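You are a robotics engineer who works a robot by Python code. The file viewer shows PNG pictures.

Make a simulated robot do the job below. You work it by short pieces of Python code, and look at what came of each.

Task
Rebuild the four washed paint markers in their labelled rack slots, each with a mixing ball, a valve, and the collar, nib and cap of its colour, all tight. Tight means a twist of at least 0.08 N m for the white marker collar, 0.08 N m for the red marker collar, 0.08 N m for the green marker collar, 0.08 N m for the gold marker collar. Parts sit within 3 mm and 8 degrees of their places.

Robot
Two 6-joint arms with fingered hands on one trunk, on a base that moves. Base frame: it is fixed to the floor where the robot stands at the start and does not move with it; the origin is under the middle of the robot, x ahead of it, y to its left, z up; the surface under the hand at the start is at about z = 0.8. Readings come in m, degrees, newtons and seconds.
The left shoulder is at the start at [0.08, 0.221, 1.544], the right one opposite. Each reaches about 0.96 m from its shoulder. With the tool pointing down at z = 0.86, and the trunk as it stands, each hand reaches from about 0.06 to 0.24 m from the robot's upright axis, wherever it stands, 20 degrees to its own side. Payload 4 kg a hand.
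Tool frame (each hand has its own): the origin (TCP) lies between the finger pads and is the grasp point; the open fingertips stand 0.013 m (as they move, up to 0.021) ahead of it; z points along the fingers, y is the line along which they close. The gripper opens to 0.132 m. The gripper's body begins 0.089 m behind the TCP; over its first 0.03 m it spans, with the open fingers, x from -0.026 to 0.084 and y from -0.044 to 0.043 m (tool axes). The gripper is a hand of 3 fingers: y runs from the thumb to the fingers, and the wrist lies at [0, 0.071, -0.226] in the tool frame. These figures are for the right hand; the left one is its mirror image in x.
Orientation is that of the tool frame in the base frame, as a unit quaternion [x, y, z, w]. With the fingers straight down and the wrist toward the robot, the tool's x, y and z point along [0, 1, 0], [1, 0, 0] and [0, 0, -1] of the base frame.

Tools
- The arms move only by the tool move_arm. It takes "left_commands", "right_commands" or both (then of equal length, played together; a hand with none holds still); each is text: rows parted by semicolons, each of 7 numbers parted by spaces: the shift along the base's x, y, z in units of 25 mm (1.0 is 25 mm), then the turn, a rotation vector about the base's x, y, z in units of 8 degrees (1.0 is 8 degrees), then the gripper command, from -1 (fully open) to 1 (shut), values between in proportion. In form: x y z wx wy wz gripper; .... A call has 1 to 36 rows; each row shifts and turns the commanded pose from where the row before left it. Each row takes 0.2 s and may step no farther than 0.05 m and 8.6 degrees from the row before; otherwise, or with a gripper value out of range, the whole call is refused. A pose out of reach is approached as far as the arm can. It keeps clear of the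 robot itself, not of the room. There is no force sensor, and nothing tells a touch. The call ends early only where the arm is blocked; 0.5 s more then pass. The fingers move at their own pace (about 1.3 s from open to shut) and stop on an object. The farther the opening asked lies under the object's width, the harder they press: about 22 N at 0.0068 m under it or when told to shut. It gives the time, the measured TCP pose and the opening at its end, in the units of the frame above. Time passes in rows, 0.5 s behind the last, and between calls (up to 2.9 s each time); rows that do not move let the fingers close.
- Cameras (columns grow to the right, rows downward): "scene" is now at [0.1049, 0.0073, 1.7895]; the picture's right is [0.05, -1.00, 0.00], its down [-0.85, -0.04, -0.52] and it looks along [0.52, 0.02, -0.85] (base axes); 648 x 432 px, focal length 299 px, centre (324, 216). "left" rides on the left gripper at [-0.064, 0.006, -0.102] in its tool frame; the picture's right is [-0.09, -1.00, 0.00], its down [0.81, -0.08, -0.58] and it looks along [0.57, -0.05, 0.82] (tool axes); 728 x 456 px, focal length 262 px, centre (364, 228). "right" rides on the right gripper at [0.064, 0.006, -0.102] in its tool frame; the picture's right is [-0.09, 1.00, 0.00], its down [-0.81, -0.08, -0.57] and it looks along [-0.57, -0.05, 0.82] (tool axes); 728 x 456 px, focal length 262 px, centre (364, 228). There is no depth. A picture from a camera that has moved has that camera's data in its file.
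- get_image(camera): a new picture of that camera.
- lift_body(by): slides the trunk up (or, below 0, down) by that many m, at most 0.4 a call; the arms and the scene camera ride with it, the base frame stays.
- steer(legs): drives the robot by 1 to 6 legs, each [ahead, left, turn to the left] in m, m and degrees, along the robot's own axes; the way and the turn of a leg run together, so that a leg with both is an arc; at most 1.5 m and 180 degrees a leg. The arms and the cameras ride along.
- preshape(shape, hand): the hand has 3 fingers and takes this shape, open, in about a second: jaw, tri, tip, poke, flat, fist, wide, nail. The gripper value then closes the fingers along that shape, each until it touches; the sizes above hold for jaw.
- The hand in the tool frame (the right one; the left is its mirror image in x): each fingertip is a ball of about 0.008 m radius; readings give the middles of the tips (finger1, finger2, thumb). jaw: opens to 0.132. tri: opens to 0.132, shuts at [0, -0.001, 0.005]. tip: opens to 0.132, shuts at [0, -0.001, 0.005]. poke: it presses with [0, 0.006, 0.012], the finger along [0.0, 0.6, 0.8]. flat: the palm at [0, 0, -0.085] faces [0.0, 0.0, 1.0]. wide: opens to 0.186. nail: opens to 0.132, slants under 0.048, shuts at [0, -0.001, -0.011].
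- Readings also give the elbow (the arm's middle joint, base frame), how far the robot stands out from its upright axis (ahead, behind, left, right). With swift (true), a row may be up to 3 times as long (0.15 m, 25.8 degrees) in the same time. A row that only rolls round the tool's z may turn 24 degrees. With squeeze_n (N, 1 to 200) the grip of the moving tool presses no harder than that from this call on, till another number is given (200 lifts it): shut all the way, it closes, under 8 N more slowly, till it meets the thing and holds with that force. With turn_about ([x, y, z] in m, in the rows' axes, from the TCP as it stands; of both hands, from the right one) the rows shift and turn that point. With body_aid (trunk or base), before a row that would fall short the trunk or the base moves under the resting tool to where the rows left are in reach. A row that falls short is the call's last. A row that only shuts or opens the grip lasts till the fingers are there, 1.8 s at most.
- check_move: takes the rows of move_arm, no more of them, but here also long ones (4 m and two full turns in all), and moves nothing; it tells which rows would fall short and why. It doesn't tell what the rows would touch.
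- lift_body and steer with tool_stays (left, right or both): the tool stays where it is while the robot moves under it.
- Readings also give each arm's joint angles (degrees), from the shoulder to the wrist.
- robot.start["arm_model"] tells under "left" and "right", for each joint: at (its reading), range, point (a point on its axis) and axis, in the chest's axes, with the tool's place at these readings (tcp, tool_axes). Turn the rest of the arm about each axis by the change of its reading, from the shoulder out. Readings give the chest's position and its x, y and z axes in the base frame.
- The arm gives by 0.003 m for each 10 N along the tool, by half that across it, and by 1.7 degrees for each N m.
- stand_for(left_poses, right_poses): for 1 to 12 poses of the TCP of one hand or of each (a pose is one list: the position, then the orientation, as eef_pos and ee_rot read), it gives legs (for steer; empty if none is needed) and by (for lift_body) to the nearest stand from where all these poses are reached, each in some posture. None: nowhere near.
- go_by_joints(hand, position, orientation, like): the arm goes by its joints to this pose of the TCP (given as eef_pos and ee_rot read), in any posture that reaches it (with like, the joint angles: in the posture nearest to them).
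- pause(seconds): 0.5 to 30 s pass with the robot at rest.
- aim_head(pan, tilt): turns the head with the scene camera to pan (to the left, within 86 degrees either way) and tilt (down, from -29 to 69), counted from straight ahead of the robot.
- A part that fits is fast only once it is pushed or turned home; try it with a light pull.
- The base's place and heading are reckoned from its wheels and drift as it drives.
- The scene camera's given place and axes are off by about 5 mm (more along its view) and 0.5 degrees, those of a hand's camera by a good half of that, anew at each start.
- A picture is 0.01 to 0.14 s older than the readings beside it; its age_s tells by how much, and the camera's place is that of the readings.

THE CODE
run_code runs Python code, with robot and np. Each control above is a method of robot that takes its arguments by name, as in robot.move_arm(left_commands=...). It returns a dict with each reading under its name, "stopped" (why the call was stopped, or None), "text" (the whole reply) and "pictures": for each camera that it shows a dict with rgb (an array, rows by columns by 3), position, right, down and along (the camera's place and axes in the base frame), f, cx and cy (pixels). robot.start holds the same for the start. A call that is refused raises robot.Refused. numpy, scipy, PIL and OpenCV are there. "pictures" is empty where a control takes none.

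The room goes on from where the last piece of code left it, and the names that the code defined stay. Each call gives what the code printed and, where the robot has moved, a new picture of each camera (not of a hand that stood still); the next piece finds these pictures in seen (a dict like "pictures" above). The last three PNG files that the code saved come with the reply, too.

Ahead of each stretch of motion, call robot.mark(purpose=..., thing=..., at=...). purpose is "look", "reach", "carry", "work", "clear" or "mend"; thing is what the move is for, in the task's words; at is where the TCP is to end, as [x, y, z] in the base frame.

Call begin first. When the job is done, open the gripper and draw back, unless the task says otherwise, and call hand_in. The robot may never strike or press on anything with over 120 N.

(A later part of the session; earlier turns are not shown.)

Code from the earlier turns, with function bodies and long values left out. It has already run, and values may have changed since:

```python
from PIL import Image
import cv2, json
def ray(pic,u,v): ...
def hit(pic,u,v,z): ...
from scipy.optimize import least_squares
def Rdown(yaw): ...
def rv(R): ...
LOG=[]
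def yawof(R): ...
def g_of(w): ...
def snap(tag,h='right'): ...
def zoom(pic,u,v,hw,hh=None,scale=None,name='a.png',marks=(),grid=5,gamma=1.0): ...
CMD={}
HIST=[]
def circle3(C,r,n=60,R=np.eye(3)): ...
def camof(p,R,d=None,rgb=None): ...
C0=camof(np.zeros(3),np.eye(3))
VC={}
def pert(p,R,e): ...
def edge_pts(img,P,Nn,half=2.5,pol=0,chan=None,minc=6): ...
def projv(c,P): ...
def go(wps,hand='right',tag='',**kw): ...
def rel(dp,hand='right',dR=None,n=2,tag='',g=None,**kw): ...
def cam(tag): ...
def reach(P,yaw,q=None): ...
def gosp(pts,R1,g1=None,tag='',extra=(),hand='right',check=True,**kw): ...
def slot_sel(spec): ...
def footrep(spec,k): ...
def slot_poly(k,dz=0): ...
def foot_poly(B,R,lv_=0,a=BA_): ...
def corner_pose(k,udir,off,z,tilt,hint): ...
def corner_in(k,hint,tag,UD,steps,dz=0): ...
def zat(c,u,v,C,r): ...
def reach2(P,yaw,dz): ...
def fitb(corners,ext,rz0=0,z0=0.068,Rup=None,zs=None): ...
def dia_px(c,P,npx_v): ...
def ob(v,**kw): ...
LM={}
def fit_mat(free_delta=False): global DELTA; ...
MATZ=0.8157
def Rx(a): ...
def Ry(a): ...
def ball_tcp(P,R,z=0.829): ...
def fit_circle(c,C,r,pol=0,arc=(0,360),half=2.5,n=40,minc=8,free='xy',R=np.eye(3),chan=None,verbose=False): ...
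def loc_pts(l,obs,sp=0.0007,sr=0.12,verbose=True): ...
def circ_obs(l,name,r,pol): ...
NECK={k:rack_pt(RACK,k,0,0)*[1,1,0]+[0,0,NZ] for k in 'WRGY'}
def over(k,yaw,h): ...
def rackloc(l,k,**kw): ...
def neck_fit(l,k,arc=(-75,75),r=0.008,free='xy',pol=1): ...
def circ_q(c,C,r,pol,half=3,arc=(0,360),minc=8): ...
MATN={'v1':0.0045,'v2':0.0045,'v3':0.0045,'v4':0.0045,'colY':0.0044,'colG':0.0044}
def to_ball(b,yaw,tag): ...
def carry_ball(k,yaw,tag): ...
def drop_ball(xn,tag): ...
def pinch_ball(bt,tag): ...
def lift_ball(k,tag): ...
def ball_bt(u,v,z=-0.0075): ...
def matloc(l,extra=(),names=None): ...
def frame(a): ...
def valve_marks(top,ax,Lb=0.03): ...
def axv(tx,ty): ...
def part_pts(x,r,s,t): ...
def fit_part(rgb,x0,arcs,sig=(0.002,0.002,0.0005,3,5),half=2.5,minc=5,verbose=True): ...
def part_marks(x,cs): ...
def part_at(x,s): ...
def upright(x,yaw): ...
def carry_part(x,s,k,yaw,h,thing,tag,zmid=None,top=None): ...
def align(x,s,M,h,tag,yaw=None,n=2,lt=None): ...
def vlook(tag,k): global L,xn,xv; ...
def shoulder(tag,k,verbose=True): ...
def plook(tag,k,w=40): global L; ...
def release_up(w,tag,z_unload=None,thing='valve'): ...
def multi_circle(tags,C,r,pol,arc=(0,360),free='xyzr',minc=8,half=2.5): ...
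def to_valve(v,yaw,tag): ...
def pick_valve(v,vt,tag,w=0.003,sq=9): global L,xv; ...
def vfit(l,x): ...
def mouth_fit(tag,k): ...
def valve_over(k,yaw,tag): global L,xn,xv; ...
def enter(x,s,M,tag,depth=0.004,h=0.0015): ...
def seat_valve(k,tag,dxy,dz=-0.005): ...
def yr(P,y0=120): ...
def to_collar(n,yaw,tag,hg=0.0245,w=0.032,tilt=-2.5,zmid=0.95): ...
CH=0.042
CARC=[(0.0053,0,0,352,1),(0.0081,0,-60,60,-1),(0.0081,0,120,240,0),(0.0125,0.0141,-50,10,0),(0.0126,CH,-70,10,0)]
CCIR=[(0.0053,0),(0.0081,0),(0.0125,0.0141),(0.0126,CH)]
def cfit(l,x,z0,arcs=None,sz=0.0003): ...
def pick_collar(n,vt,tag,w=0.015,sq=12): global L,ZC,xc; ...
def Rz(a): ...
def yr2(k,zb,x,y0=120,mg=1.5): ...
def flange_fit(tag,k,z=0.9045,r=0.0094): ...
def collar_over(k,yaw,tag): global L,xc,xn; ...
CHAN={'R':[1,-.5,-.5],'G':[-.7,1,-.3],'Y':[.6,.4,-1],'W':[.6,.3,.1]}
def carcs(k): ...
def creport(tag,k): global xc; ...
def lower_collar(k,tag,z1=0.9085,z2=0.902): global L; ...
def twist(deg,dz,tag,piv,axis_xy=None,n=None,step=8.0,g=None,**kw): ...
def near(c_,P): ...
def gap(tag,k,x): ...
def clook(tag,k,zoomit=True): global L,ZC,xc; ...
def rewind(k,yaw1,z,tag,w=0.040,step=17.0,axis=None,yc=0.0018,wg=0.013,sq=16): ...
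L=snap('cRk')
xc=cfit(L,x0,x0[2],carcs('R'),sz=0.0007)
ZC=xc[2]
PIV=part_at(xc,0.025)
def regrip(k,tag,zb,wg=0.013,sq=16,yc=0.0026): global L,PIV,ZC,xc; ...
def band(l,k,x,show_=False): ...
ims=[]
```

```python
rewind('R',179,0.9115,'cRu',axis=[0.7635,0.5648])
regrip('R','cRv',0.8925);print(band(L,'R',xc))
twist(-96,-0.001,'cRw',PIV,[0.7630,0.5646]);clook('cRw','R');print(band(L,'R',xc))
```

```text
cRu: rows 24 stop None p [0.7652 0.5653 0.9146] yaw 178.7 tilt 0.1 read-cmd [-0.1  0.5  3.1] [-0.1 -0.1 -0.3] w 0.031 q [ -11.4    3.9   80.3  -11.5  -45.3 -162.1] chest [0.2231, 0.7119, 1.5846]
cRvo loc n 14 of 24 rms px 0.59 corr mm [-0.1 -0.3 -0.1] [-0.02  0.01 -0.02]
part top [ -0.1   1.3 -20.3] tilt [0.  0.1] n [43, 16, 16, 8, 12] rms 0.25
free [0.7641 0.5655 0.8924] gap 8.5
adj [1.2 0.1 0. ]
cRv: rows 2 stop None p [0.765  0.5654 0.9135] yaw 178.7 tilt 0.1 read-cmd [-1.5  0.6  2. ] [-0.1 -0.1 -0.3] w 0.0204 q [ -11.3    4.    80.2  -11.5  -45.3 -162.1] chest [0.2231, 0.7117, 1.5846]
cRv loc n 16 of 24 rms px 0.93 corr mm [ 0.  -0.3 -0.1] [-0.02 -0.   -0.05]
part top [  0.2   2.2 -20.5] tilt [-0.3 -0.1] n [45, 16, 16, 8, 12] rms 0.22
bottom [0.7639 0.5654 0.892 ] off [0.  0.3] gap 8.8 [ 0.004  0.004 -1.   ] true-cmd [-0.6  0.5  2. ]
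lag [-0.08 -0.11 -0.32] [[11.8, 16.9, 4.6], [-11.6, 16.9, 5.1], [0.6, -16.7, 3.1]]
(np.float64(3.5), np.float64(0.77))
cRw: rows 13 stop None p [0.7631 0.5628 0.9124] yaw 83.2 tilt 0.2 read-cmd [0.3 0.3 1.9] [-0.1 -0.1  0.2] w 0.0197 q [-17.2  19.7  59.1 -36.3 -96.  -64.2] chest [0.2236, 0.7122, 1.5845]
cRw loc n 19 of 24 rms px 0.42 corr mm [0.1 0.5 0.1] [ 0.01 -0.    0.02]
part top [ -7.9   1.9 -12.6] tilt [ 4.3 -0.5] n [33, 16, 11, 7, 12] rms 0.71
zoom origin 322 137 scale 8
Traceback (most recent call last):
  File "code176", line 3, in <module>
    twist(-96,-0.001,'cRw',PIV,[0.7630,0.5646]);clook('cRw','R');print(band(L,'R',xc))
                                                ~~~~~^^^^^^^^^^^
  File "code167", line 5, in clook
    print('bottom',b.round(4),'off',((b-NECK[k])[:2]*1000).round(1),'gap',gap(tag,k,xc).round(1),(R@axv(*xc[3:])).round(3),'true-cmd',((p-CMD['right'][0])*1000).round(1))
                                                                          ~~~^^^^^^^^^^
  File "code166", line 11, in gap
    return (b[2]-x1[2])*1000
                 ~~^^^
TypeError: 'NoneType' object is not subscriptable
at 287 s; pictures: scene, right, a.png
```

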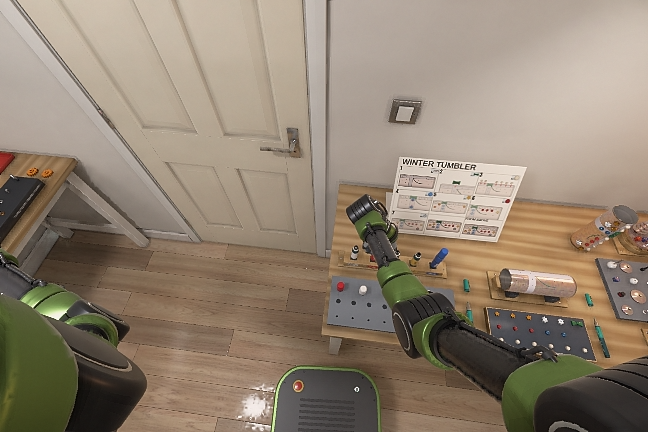

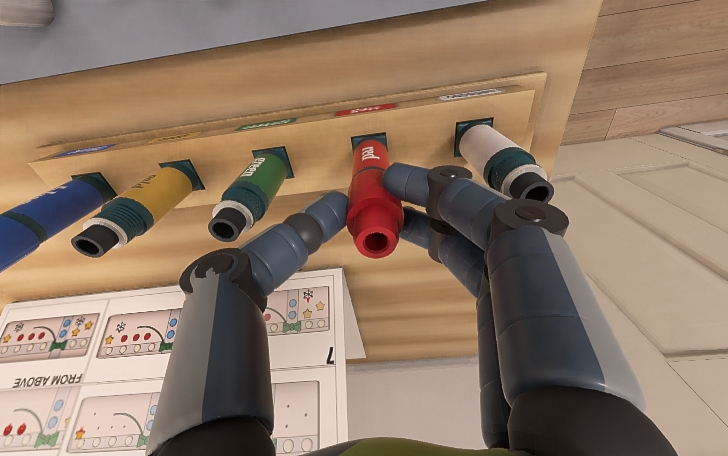

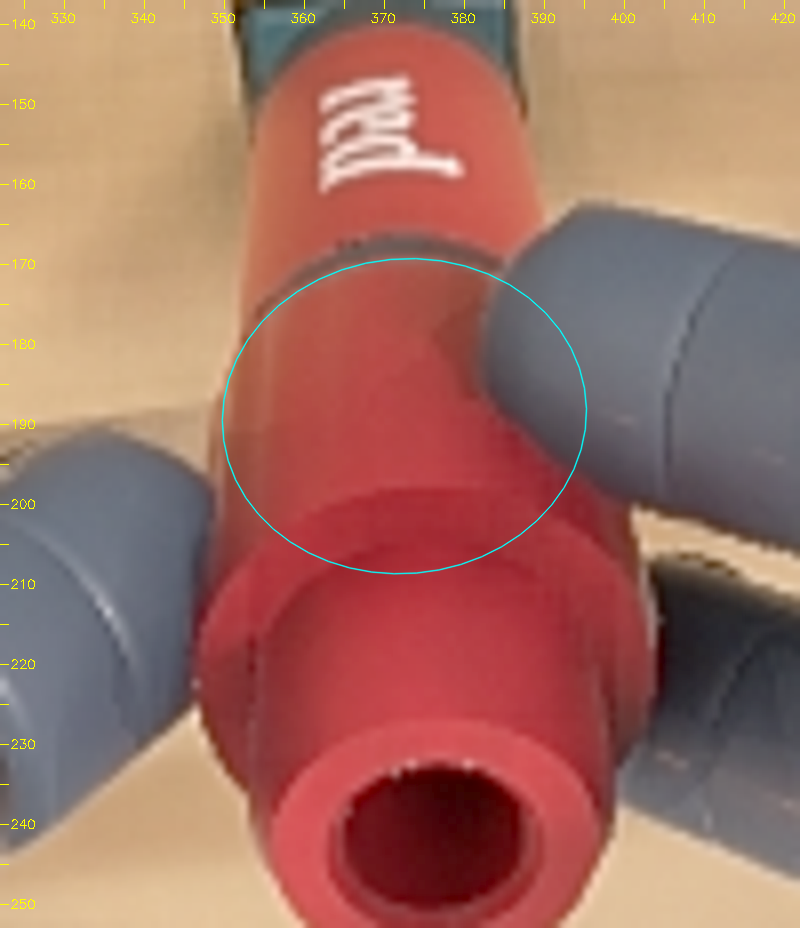

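```python
def cfit2(l,k,z0,verbose=True):
    best=None
    for dx in (-0.002,-0.001,0,0.001):
        for y in (0.001,0.003):
            x0=np.array([dx,y,z0,0,0]);
            try: x=fit_part(l['pic']['rgb'],x0,carcs(k),sig=(0.002,0.002,0.0002,2,2),half=2.5,verbose=False)
            except Exception: continue
            sc=0
            for r,s,t0,t1,pol,*ch in carcs(k):
                t=np.radians(np.linspace(t0,t1,12));P,D,F=part_pts(x,r,s,t);U=projv(C0,P);N=projv(C0,P+D*1e-4)-U;N/=np.linalg.norm(N,axis=1)[:,None]
                off,st=edge_pts(l['pic']['rgb'],U,N,half=1.5,pol=pol,chan=ch[0] if ch else None);sc+=np.sum((st>5)*np.exp(-off**2/0.5))
            sc-=abs(x[2]-z0)*3000
            if best is None or sc>best[0]: best=(sc,x)
    if verbose: print('part',(best[1][:3]*1000).round(1),best[1][3:].round(1),'score',round(best[0],1))
    return best[1]
xc=cfit2(L,'R',-0.0215);print(band(L,'R',xc))
for t in ('cRh','cRm','cRr','cRs','cRt','cRv','cRw'):
    l=[l for l in LOG if l['tag']==t][-1];h=[h for h in HIST if h['tag']==t][-1]
    print(t,(l['tips']*1000).round(1).tolist(),'lag',np.degrees(rv(VC[t][1]@h['Rc'].T)).round(2))
ims=[zoom([l for l in LOG if l['tag']==t][-1]['pic'],385,185,55,60,scale=6,name=None,gamma=0.8) for t in ('cRr','cRw')]
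Image.fromarray(np.hstack(ims)).save('a.png')
```

```text
part [ -2.3   1.9 -21.2] [ 0.8 -0.2] score 48.9
(np.float64(3.5), np.float64(0.83))
cRh [[12.3, 16.9, 3.3], [-12.2, 16.3, 4.4], [-0.3, -16.2, 2.9]] lag [-0.09 -0.22  0.03]
cRm [[11.6, 16.4, 5.3], [-12.4, 18.2, 4.1], [0.0, -15.1, 2.4]] lag [ 0.19 -0.16 -0.32]
cRr [[12.2, 15.7, 5.0], [-12.1, 17.1, 5.3], [0.1, -17.2, 3.4]] lag [-0.14 -0.16  0.02]
cRs [[12.2, 15.7, 5.0], [-12.1, 17.1, 5.3], [0.1, -17.2, 3.4]] lag [-0.44  0.22 -0.12]
cRt [[11.5, 15.5, 5.2], [-12.1, 17.1, 5.3], [0.1, -17.2, 3.4]] lag [ 0.02  0.08 -0.23]
cRv [[11.8, 16.9, 4.6], [-11.6, 16.9, 5.1], [0.6, -16.7, 3.1]] lag [-0.08 -0.11 -0.32]
cRw [[12.4, 14.8, 4.1], [-11.6, 16.9, 5.1], [0.0, -15.6, 2.8]] lag [-0.18 -0.14  0.22]
zoom origin 330 125 scale 6
zoom origin 330 125 scale 6
at 287 s; pictures: a.png
```

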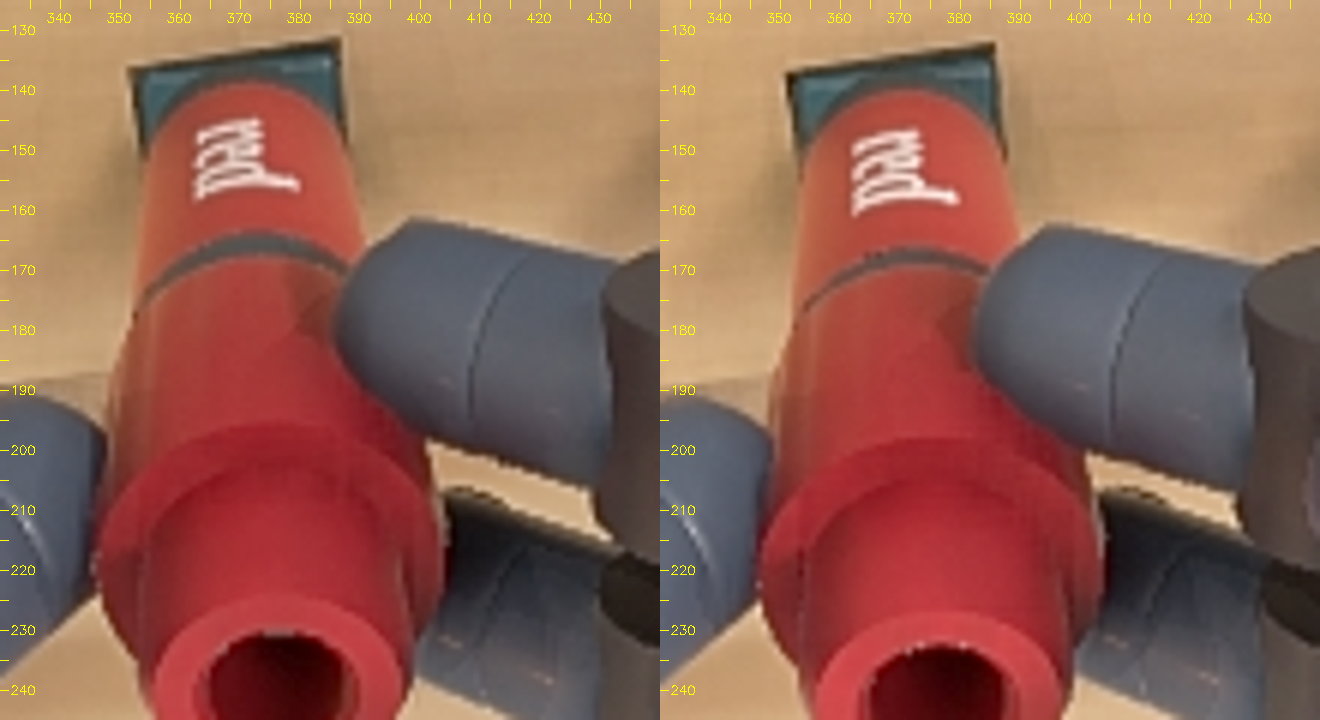

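```python
def unwrap(l,x,s0=0.017,s1=0.036,t0=-85,t1=30):
    t=np.radians(np.arange(t0,t1,0.5));rows=[]
    for s in np.linspace(s0,s1,40):
        U=projv(C0,part_pts(x,0.013,s,t)[0]);rows.append(cv2.remap(l['pic']['rgb'].astype(np.float32),(U[:,0:1]-0.5).astype(np.float32),(U[:,1:2]-0.5).astype(np.float32),cv2.INTER_CUBIC)[:,0])
    return np.array(rows)
from scipy.ndimage import gaussian_filter1d as gf
ims=[]
for t in ('cRk','cRl','cRm','cRn','cRo','cRq','cRr','cRs','cRt','cRv','cRw'):
    l=[l for l in LOG if l['tag']==t][-1];x=cfit2(l,'R',-0.021,False);u=unwrap(l,x).sum(2)
    pr=np.median(u,axis=0);d=gf(pr,1.5)-gf(pr,12)
    im=np.tile(np.clip(128+d*14,0,255),(14,1)).astype(np.uint8);im=cv2.resize(im,None,fx=4,fy=4,interpolation=cv2.INTER_NEAREST);im=cv2.cvtColor(im,cv2.COLOR_GRAY2RGB);cv2.putText(im,t,(5,20),0,0.6,(255,255,0),2);ims.append(im)
Image.fromarray(np.vstack(ims)).save('a.png')
c_=cam('cRs');zoom(c_,370,335,45,35,scale=10,name='b.png')
```

```text
zoom origin 325 300 scale 10
at 287 s; pictures: a.png, b.png
```

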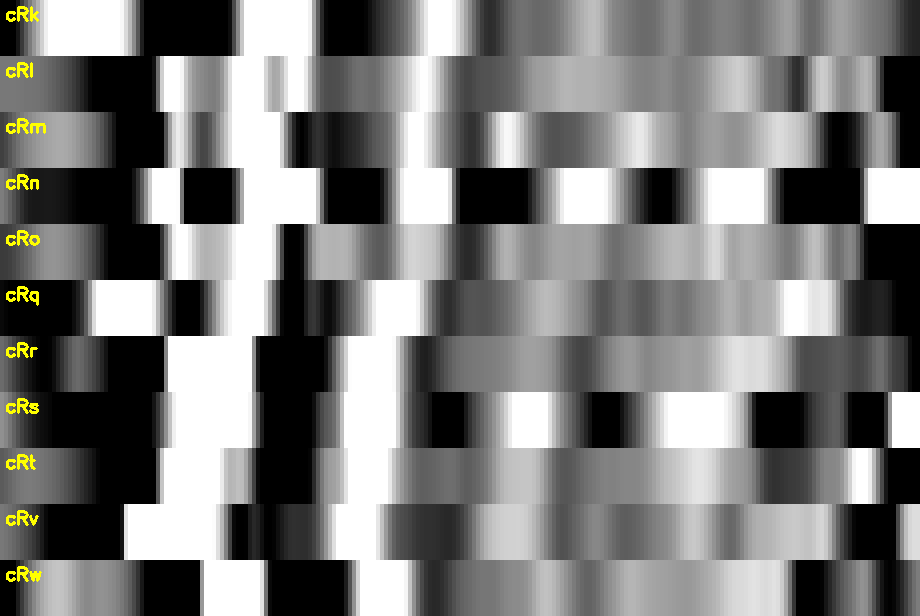

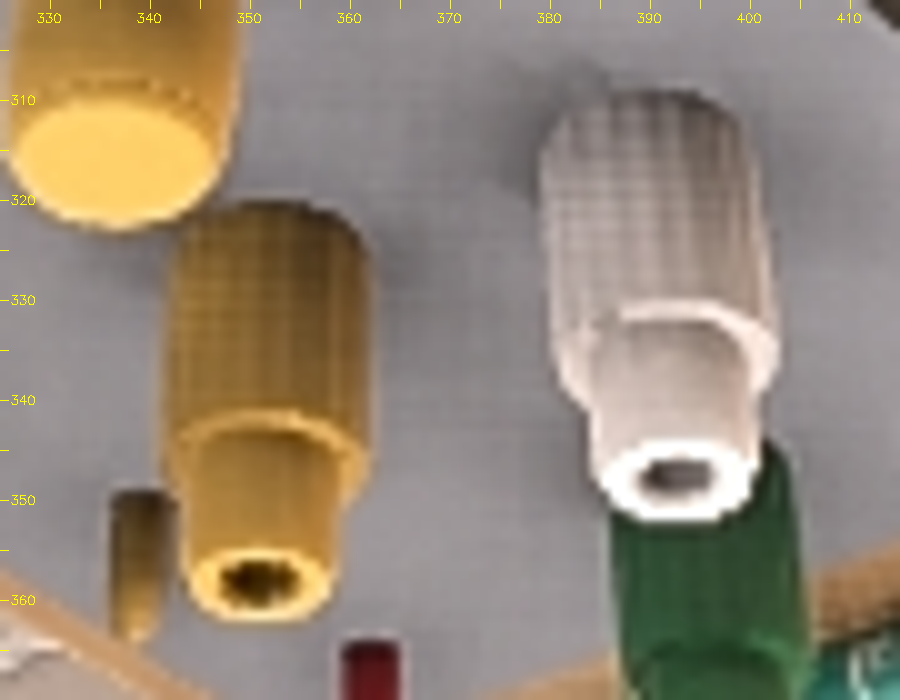

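```python
def ribs(tags,k,z0,name='a.png'):
    ims=[]
    for t in tags:
        l=[l for l in LOG if l['tag']==t][-1];x=cfit2(l,k,z0,False);u=unwrap(l,x).sum(2)
        pr=np.median(u,axis=0);d=gf(pr,1.5)-gf(pr,12)
        im=np.tile(np.clip(128+d*10,0,255),(14,1)).astype(np.uint8);im=cv2.resize(im,None,fx=4,fy=4,interpolation=cv2.INTER_NEAREST);im=cv2.cvtColor(im,cv2.COLOR_GRAY2RGB);cv2.putText(im,t,(5,20),0,0.6,(255,255,0),2);ims.append(im)
        print(t,(x[:3]*1000).round(1),'band',band(l,k,x)[0],(l['tips']*1000).round(1).tolist())
    Z=np.hstack([zoom([l for l in LOG if l['tag']==t][-1]['pic'],375,188,38,38,scale=6,name=None,gamma=0.8,grid=0) for t in tags[-2:]])
    A=np.vstack(ims);Z=cv2.resize(Z,(A.shape[1],int(Z.shape[0]*A.shape[1]/Z.shape[1])));Image.fromarray(np.vstack([A,Z])).save(name)
twist(-10,0,'cRx',PIV,n=2)
L=snap('cRx');p,R=rackloc(L,'R');print('lag',np.degrees(rv(R@CMD['right'][1].T)).round(2))
ribs(['cRw','cRx'],'R',-0.0212)
```

```text
cRx: rows 2 stop None p [0.7626 0.563  0.9122] yaw 73.1 tilt 0.1 read-cmd [0.1 0.4 1.7] [-0.  -0.1  0.1] w 0.0197 q [ -16.5   22.    55.4  -33.1 -100.2  -55.8] chest [0.2228, 0.7113, 1.5848]
cRx loc n 19 of 24 rms px 0.53 corr mm [0.5 0.4 0.2] [ 0.   -0.02  0.01]
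lag [-0.14 -0.13  0.04]
cRw [ -2.4   1.9 -21.1] band 3.5 [[12.4, 14.8, 4.1], [-11.6, 16.9, 5.1], [0.0, -15.6, 2.8]]
cRx [ -3.4   3.  -21.1] band 3.58 [[12.2, 13.8, 3.7], [-12.4, 18.5, 5.3], [0.7, -16.8, 3.5]]
zoom origin 337 150 scale 6
zoom origin 337 150 scale 6
at 288 s; pictures: scene, right, a.png
```

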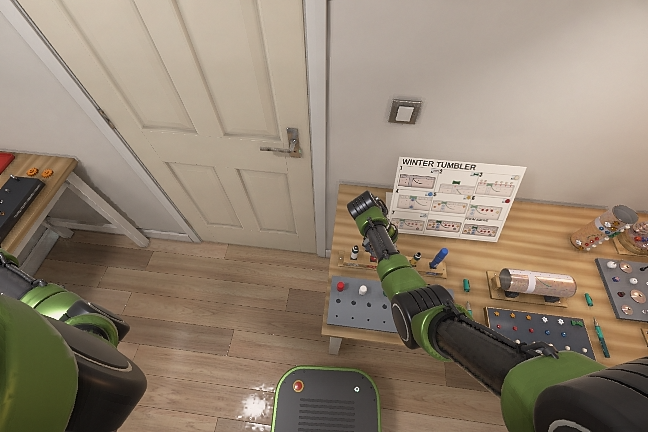

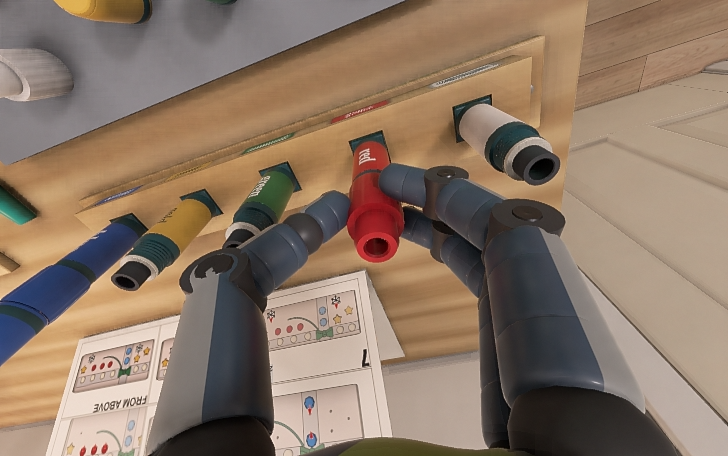

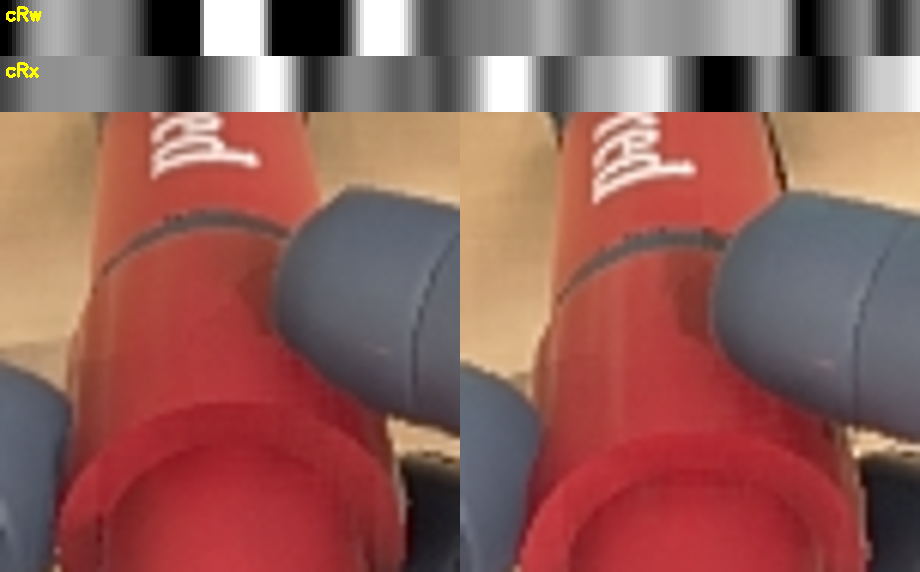

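```python
xc=cfit2(L,'R',-0.0212);p,R=VC['cRx'];print('bottom off',((p+R@part_at(xc,CH)-NECK['R'])*1000).round(1),'top off',((p+R@xc[:3]-NECK['R'])*1000).round(1))
PIV=part_at(xc,0.0257)
go([dict(g=g_of(0.0095),n=1,gnow=True)],tag='cRy0',squeeze_n=24)
twist(-15,0,'cRy',PIV,n=3)
L=snap('cRy');p,R=rackloc(L,'R');print('lag',np.degrees(rv(R@CMD['right'][1].T)).round(2),((p-CMD['right'][0])*1000).round(1))
ribs(['cRw','cRx','cRy'],'R',-0.0212)
```

```text
part [ -3.4   3.  -21.1] [ 0.  -1.3] score 18.8
bottom off [  3.   -0.5 -13.3] top off [ 3.2  0.5 28.6]
cRy0: rows 1 stop None p [0.7631 0.5629 0.912 ] yaw 72.9 tilt 0.2 read-cmd [0.6 0.3 1.5] [-0.1 -0.1 -0.1] w 0.0201 q [ -16.5   22.1   55.2  -33.  -100.3  -55.6] chest [0.2232, 0.7112, 1.5848]
cRy: rows 3 stop None p [0.7621 0.5644 0.9126] yaw 58.2 tilt 0.1 read-cmd [-0.1  0.8  2.1] [-0.1  0.   0.2] w 0.0191 q [ -15.3   25.1   50.6  -27.  -105.5  -43.2] chest [0.2233, 0.7113, 1.5848]
cRy loc n 19 of 24 rms px 0.62 corr mm [0.4 0.5 0.2] [ 0.   -0.01  0.02]
lag [-0.21 -0.04  0.18] [0.6 1.  2.3]
cRw [ -2.4   1.9 -21.1] band 3.5 [[12.4, 14.8, 4.1], [-11.6, 16.9, 5.1], [0.0, -15.6, 2.8]]
cRx [ -3.4   3.  -21.1] band 3.58 [[12.2, 13.8, 3.7], [-12.4, 18.5, 5.3], [0.7, -16.8, 3.5]]
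cRy [ -1.5   3.9 -21.1] band 3.75 [[11.9, 10.1, 2.3], [-11.6, 18.6, 5.2], [-0.3, -15.2, 4.0]]
zoom origin 337 150 scale 6
zoom origin 337 150 scale 6
at 290 s; pictures: scene, right, a.png
```

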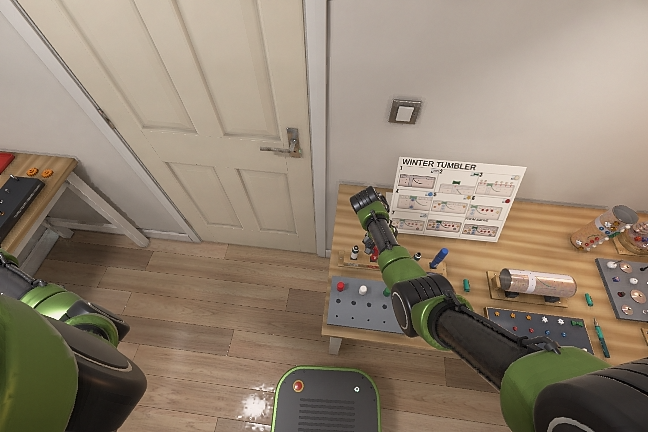

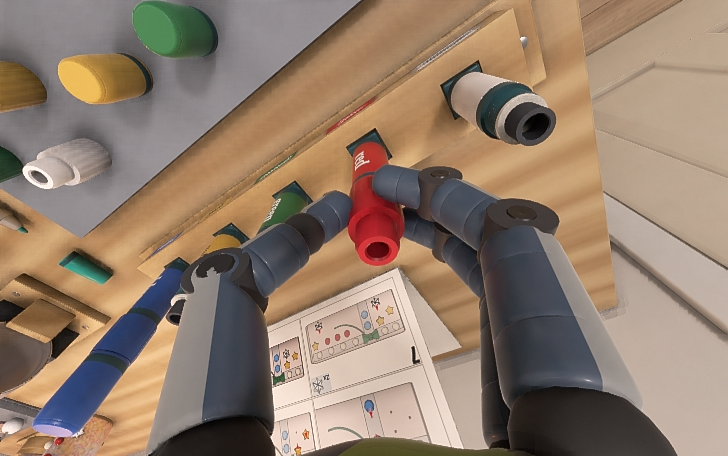

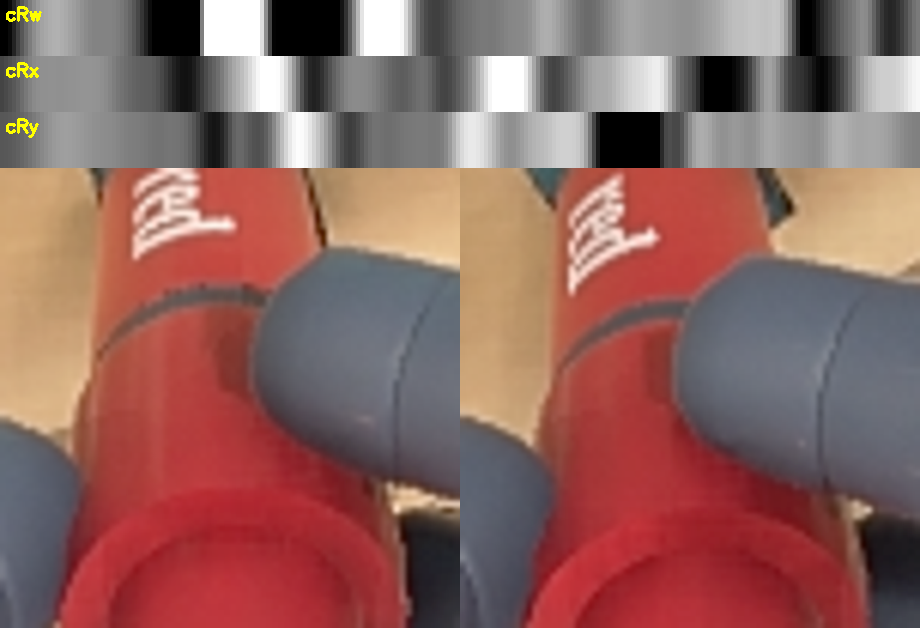

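```python
def cfit2(l,k,z0,verbose=True,dxs=(-0.007,-0.0055,-0.004,-0.0025,-0.001,0.0005),ys=(0.001,0.0035),arcs=None):
    best=None;A=arcs or (CARC[:3]+[(0.0125,0.0141,-50,10,0),(0.0126,CH,-60,0,-1,CHAN[k])])
    for dx in dxs:
        for y in ys:
            for tx in (0,2):
                x0=np.array([dx,y,z0,tx,0])
                try: x=fit_part(l['pic']['rgb'],x0,A,sig=(0.002,0.002,0.0002,2,2),half=2.5,verbose=False)
                except Exception: continue
                sc=0
                for r,s,t0,t1,pol,*ch in A:
                    t=np.radians(np.linspace(t0,t1,12));P,D,F=part_pts(x,r,s,t);U=projv(C0,P);N=projv(C0,P+D*1e-4)-U;N/=np.linalg.norm(N,axis=1)[:,None]
                    off,st=edge_pts(l['pic']['rgb'],U,N,half=1.5,pol=pol,chan=ch[0] if ch else None);sc+=np.sum((st>5)*np.exp(-off**2/0.5))
                sc-=abs(x[2]-z0)*3000
                if best is None or sc>best[0]: best=(sc,x)
    if verbose: print('part',(best[1][:3]*1000).round(1),best[1][3:].round(1),'score',round(best[0],1))
    return best[1]
def getl(t): return [l for l in LOG if l['tag']==t][-1]
def ribs_world(tags,k,z0,name='a.png'):
    ims=[];Z=[]
    for t in tags:
        l=getl(t);x=cfit2(l,k,z0);yaw=yawof(VC[t][1]);u=unwrap(l,x,0.018,0.033,-75,15).sum(2)
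        pr=np.median(u,axis=0);d=gf(pr,1.5)-gf(pr,14);tt=np.arange(-75,15,0.5)
        w=np.hanning(len(tt));z=np.sum(np.clip(d,-12,12)*w*np.exp(1j*np.radians(tt*18)));ph=np.degrees(np.angle(z))/18
        print(t,'yaw',round(yaw,1),'rib phase in hand',round(ph%20,1),'in room',round((yaw+90-ph)%20,1),'amp',round(abs(z)/w.sum(),2))
        im=np.tile(np.clip(128+d*12,0,255),(10,1)).astype(np.uint8);im=cv2.resize(im,None,fx=7,fy=4,interpolation=cv2.INTER_NEAREST);im=cv2.cvtColor(im,cv2.COLOR_GRAY2RGB);cv2.putText(im,t,(5,20),0,0.6,(255,255,0),2);ims.append(im)
        Z.append(zoom(l['pic'],375,212,35,56,scale=6,name=None,gamma=0.8,grid=0,marks=part_marks(x,CCIR)))
    A=np.vstack(ims);Z=np.hstack(Z[-3:]);Z=cv2.resize(Z,(A.shape[1],int(Z.shape[0]*A.shape[1]/Z.shape[1])));Image.fromarray(np.vstack([A,Z])).save(name)
ribs_world(['cRq','cRr','cRs','cRt','cRvo','cRv','cRw','cRx','cRy'],'R',-0.0212)
```

```text
part [ -0.5   1.8 -21. ] [0.2 0. ] score 55.4
cRq yaw 178.8 rib phase in hand 3.7 in room 5.1 amp 3.75
zoom origin 340 156 scale 6
part [ -1.1   1.9 -21.4] [0.5 0.4] score 51.2
cRr yaw 83.0 rib phase in hand 1.3 in room 11.7 amp 3.49
zoom origin 340 156 scale 6
part [ -1.5   2.4 -21.6] [ 1.3 -0.6] score 48.0
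cRs yaw -37.1 rib phase in hand 1.2 in room 11.7 amp 6.02
zoom origin 340 156 scale 6
part [ -1.1   2.2 -21.5] [ 0.1 -0.3] score 53.7
cRt yaw -160.2 rib phase in hand 1.5 in room 8.3 amp 2.68
zoom origin 340 156 scale 6
part [  0.    1.3 -20.5] [0.  0.2] score 52.8
cRvo yaw 178.7 rib phase in hand 18.5 in room 10.2 amp 3.33
zoom origin 340 156 scale 6
part [  0.3   2.2 -20.7] [-0.4 -0.3] score 51.9
cRv yaw 178.7 rib phase in hand 19.3 in room 9.3 amp 3.86
zoom origin 340 156 scale 6
part [ -2.3   1.9 -21.1] [ 0.9 -0.1] score 51.6
cRw yaw 83.2 rib phase in hand 3.3 in room 9.9 amp 2.79
zoom origin 340 156 scale 6
part [ -4.7   1.9 -21.2] [2.2 0.4] score 52.0
cRx yaw 73.0 rib phase in hand 19.7 in room 3.4 amp 0.79
zoom origin 340 156 scale 6
part [ -6.6   2.3 -21.2] [ 3.1 -0.4] score 49.5
cRy yaw 58.2 rib phase in hand 14.4 in room 13.8 amp 1.2
zoom origin 340 156 scale 6
at 290 s; pictures: a.png
```

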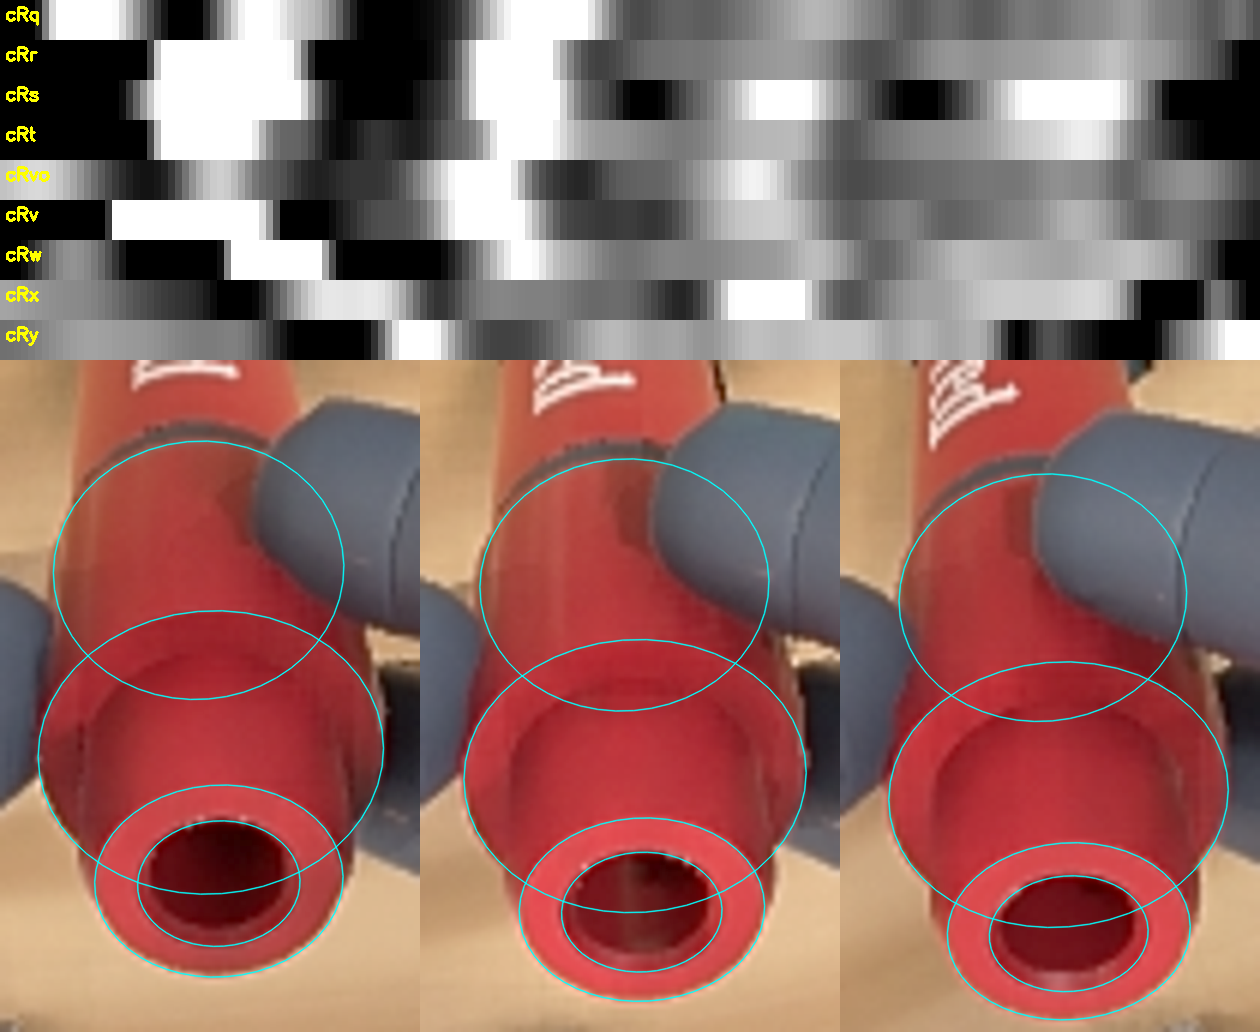

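```python
def relpose(l1,l2,z=0.8025):
    """small hand motion between two pictures from the background"""
    g1=cv2.cvtColor(l1['pic']['rgb'],cv2.COLOR_RGB2GRAY).astype(np.float32);g2=cv2.cvtColor(l2['pic']['rgb'],cv2.COLOR_RGB2GRAY).astype(np.float32)
    def nz(g): m=cv2.GaussianBlur(g,(0,0),12);d=g-m;return np.clip(128+50*d/np.sqrt(cv2.GaussianBlur(d*d,(0,0),12)+25),0,255).astype(np.uint8)
    a,b=nz(cv2.GaussianBlur(g1,(0,0),0.8)),nz(cv2.GaussianBlur(g2,(0,0),0.8))
    mask=np.full(a.shape,255,np.uint8);cv2.fillPoly(mask,[np.array([[120,456],[150,240],[300,170],[325,120],[420,120],[440,140],[600,190],[670,420],[670,456]])],0);mask[425:]=0
    P=cv2.goodFeaturesToTrack(g1.astype(np.uint8),300,0.02,7,mask=mask);Q,st,er=cv2.calcOpticalFlowPyrLK(a,b,P,None,winSize=(15,15),maxLevel=2)
    P=P[st[:,0]==1,0]+0.5;Q=Q[st[:,0]==1,0]+0.5;p,R=VC[l1['tag']];c=camof(p,R)
    X=[];U=[]
    for u,q in zip(P,Q):
        o,d=ray(c,*u)
        if d[2]<-0.25:
            x=hit(c,u[0],u[1],z+0.02)
            if 0.53<x[0]<1.05 and 0<x[1]<0.74: X.append(x);U.append(q)
    X=np.array(X);U=np.array(U)
    f=lambda e:(projv(camof(*pert(p,R,e)),X)-U).ravel()/0.2
    so=least_squares(f,np.zeros(6),x_scale=0.001,loss='cauchy');print('n',len(X),'med px',np.median(np.abs(so.fun))*0.2,'shift mm',(so.x[:3]*1000).round(2),'turn deg',np.degrees(so.x[3:]).round(3));return so.x
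go([dict(g=g_of(0.036),n=1,gnow=True)],tag='cRz')
L=snap('cRz');p,R=rackloc(L,'R');print('lag',np.degrees(rv(R@CMD['right'][1].T)).round(2),((p-CMD['right'][0])*1000).round(1))
relpose(getl('cRy'),L)
xc=cfit2(L,'R',-0.0212);print('bottom off',((p+R@part_at(xc,CH)-NECK['R'])*1000).round(1),'top off',((p+R@xc[:3]-NECK['R'])*1000).round(1))
```

```text
cRz: rows 1 stop None p [0.763  0.5642 0.9124] yaw 57.7 tilt 0.3 read-cmd [0.8 0.6 1.9] [-0.3 -0.  -0.3] w 0.0368 q [ -15.2   25.3   50.4  -26.9 -105.6  -42.8] chest [0.2246, 0.7092, 1.5842]
cRz loc n 18 of 24 rms px 0.35 corr mm [0.2 0.2 0.1] [ 0.   -0.01 -0.  ]
lag [-0.26 -0.07 -0.28] [1.6 0.5 2.4]
n 200 med px 0.32177843072830115 shift mm [ 0.79 -0.36  1.1 ] turn deg [ 0.058 -0.225 -0.493]
part [ -0.2   0.4 -20.5] [0.2 0.3] score 45.0
bottom off [  0.4  -0.6 -13.2] top off [ 0.3 -0.7 28.8]
at 291 s; pictures: scene, right
```

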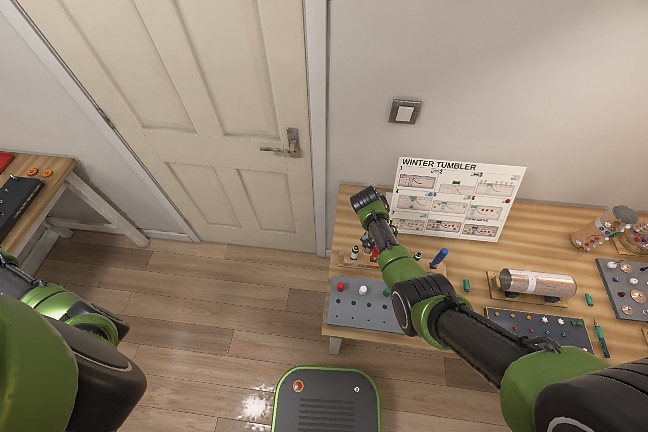

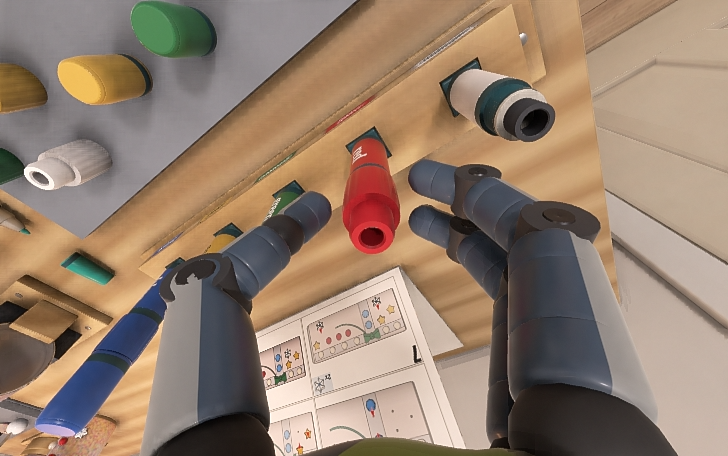

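```python
def to_collar(n,yaw,tag,hg=0.0245,w=0.032,tilt=-2.5,zmid=0.955,up=0.035,yc=0.002,rstart=0.15):
    p,R=CMD['right'];Rv=Rdown(yaw)@Rx(tilt);P=np.array([*LM[n][:2],MATZ+hg-0.0045]);T=P-Rv@np.array([0,yc,0.0045]);T[2]-=0.0006
    robot.mark(purpose='reach',thing={'R':'red','G':'green','W':'white','Y':'gold'}[n[-1]]+' marker collar',at=T.round(3).tolist())
    mid=(p+T)/2;mid[2]=zmid
    gosp([p+[0,0,up],mid,T+[0.001,0,0.06],T],Rv,g_of(w),tag=tag,step=0.021,rstart=rstart,rend=0.7,gstart=0.2,gend=0.6,rad=0.025)
    l=snap(tag);p,R=matloc(l,names={k:v for k,v in MATN.items() if k!=n});c_=cam(tag);x=fit_circle(c_,[*LM[n][:2],0.8577],0.0053,pol=1,half=3,verbose=True);x=fit_circle(c_,x[:3],0.0081,pol=-1,half=2,verbose=True)
    vt=R.T@(x[:3]-p);print('top in tool',(vt*1000).round(1),(l['tips']*1000).round(1).tolist())
    zoom(c_,372,205,60,55,scale=8,gamma=0.8,marks=[projv(c_,circle3([x[0],x[1],z],r)) for z,r in ((x[2],0.0053),(x[2],0.0081),(MATZ+0.0279,0.0125),(MATZ,0.0126))]);return l,vt
L,vt=to_collar('colW',100,'cWa',hg=0.0255,up=0.04,rstart=0.08)
```

```text
cWa: rows 15 stop None p [0.6424 0.3889 0.8435] yaw 100.0 tilt 2.5 read-cmd [-0.1  1.1  3. ] [ 0.  -0.1 -0. ] w 0.0329 q [  7.   -3.3  76.4 -39.3 -66.4 -92.8] chest [0.2243, 0.7091, 1.5847]
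['colY', 'colG', 'w4']
cWa loc 3 rms px 1.06 corr [-0.5 -0.6 -1.7] [0.11 0.03 0.02] true-cmd [0.2 0.5 1.5]
circle [0.6416 0.3895 0.8577 0.0053] n 37 rms 0.33
circle [0.6415 0.3895 0.8577 0.0081] n 34 rms 0.27
top in tool [  1.    2.2 -15.6] [[12.7, 24.7, 5.4], [-12.1, 24.0, 5.4], [-0.3, -24.8, 3.5]]
zoom origin 312 150 scale 8
at 294 s; pictures: scene, right, a.png
```

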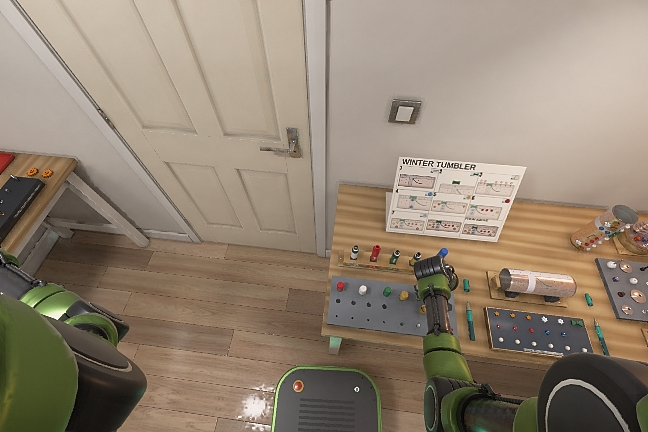

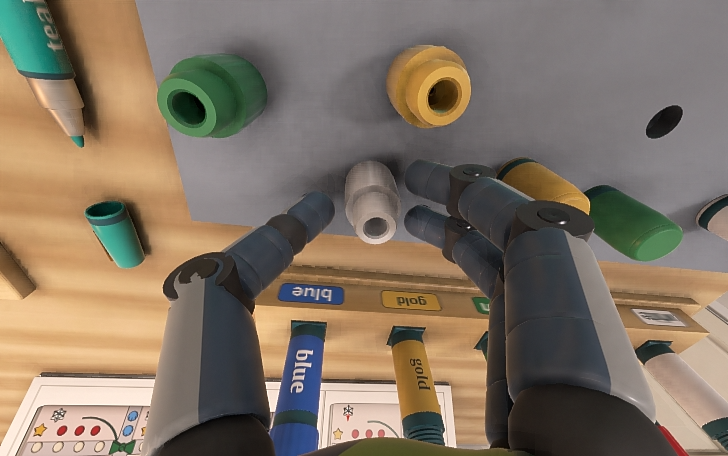

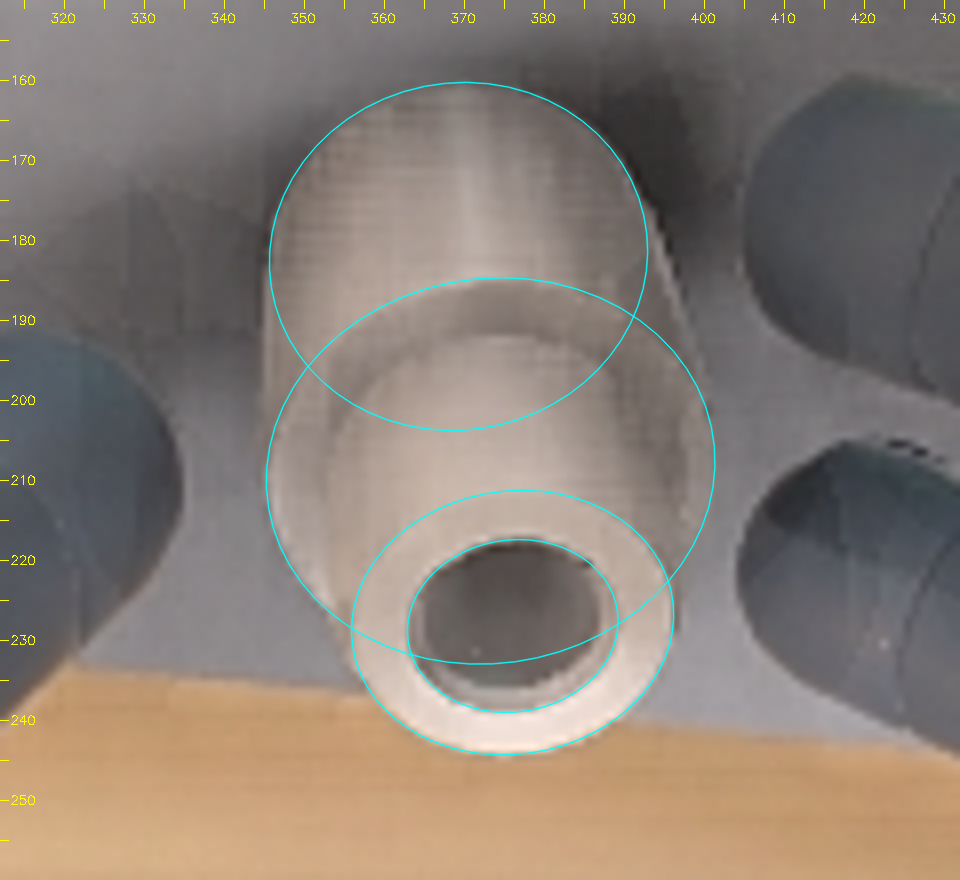

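```python
def cfit(l,x,z0,arcs=None,sz=0.0003):
    x=x.copy();x[0]+=(x[2]-z0)*0.75;x[2]=z0
    return fit_part(l['pic']['rgb'],x,arcs or CARC,sig=(0.002,0.002,sz,3,3),half=3)
def pick_collar(n,vt,tag,w=0.015,sq=12,dz=0.0,yc=0.0029,lift=0.02):
    global L,xc,ZC
    k=n[-1];p,R=CMD['right'];d=R@np.array([vt[0],vt[1]-yc,0]);d[2]=dz;print('adj',(d*1000).round(1));ZC=vt[2]+dz
    go([dict(p=p+d,g=g_of(w+0.011),n=1),dict(g=g_of(w),n=1,gnow=True),dict(n=1)],tag=tag+'c',squeeze_n=sq)
    l=snap(tag+'c');print((l['tips']*1000).round(1).tolist())
    MATN.pop(n,None)
    robot.mark(purpose='carry',thing={'R':'red','G':'green','W':'white','Y':'gold'}[k]+' marker collar',at=(CMD['right'][0]+[0,0,0.02]).round(3).tolist())
    rel([0,0,lift],n=2,tag=tag+'d');L=snap(tag+'d');print((L['tips']*1000).round(1).tolist());xc=cfit2(L,k,ZC,dxs=(-0.0015,0,0.0015),ys=(0.002,0.004))
    zoom(L['pic'],372,205,55,50,scale=9,gamma=0.8,marks=part_marks(xc,CCIR))
c_=cam('cWa');xg_=fit_circle(c_,hit(c_,186,107,0.8577),0.0053,pol=1,half=3,verbose=True,minc=4);print(LM['colG'])
pick_collar('colW',vt,'cW',dz=-0.0012)
for zb in (0.892,0.8975,0.921): print(zb,yr2('W',zb,xc))
```

```text
circle [0.6014 0.329  0.8577 0.0053] n 37 rms 0.51
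[0.60125046 0.32901591 0.85780419]
adj [-0.8 -0.9 -1.2]
cWc: rows 3 stop None p [0.6423 0.3869 0.8423] yaw 100.0 tilt 2.5 read-cmd [ 0.6 -0.   3. ] [ 0.  -0.1 -0. ] w 0.0198 q [  7.2  -3.3  76.4 -39.3 -66.2 -92.9] chest [0.2243, 0.7091, 1.5847]
[[12.2, 15.9, 5.5], [-11.7, 17.2, 4.8], [0.0, -16.4, 2.9]]
cWd: rows 2 stop None p [0.6408 0.387  0.8617] yaw 100.0 tilt 2.5 read-cmd [-0.9  0.1  2.4] [ 0.  -0.1 -0. ] w 0.0192 q [  7.1  -4.6  81.1 -38.4 -69.  -95.2] chest [0.224, 0.7092, 1.5847]
[[12.2, 15.9, 5.5], [-11.7, 17.2, 4.8], [0.0, -16.4, 2.9]]
part [ -1.1   3.7 -16.6] [ 0.5 -3.7] score 45.7
zoom origin 317 155 scale 9
0.892 [(-156, [-17.0, 10.0, 73.0, 6.0, -48.0, 170.0], 109, 40), (190, [-18.0, 10.0, 74.0, -6.0, -48.0, -169.0], 78, 64)]
0.8975 [(-156, [-17.0, 10.0, 75.0, 6.0, -49.0, 170.0], 110, 42), (190, [-18.0, 10.0, 75.0, -6.0, -49.0, -169.0], 78, 65)]
0.921 [(44, [-20.0, 28.0, 53.0, -15.0, -113.0, -25.0], 113, 53), (190, [-18.0, 9.0, 80.0, -6.0, -53.0, -170.0], 82, 70)]
at 297 s; pictures: scene, right, a.png
```

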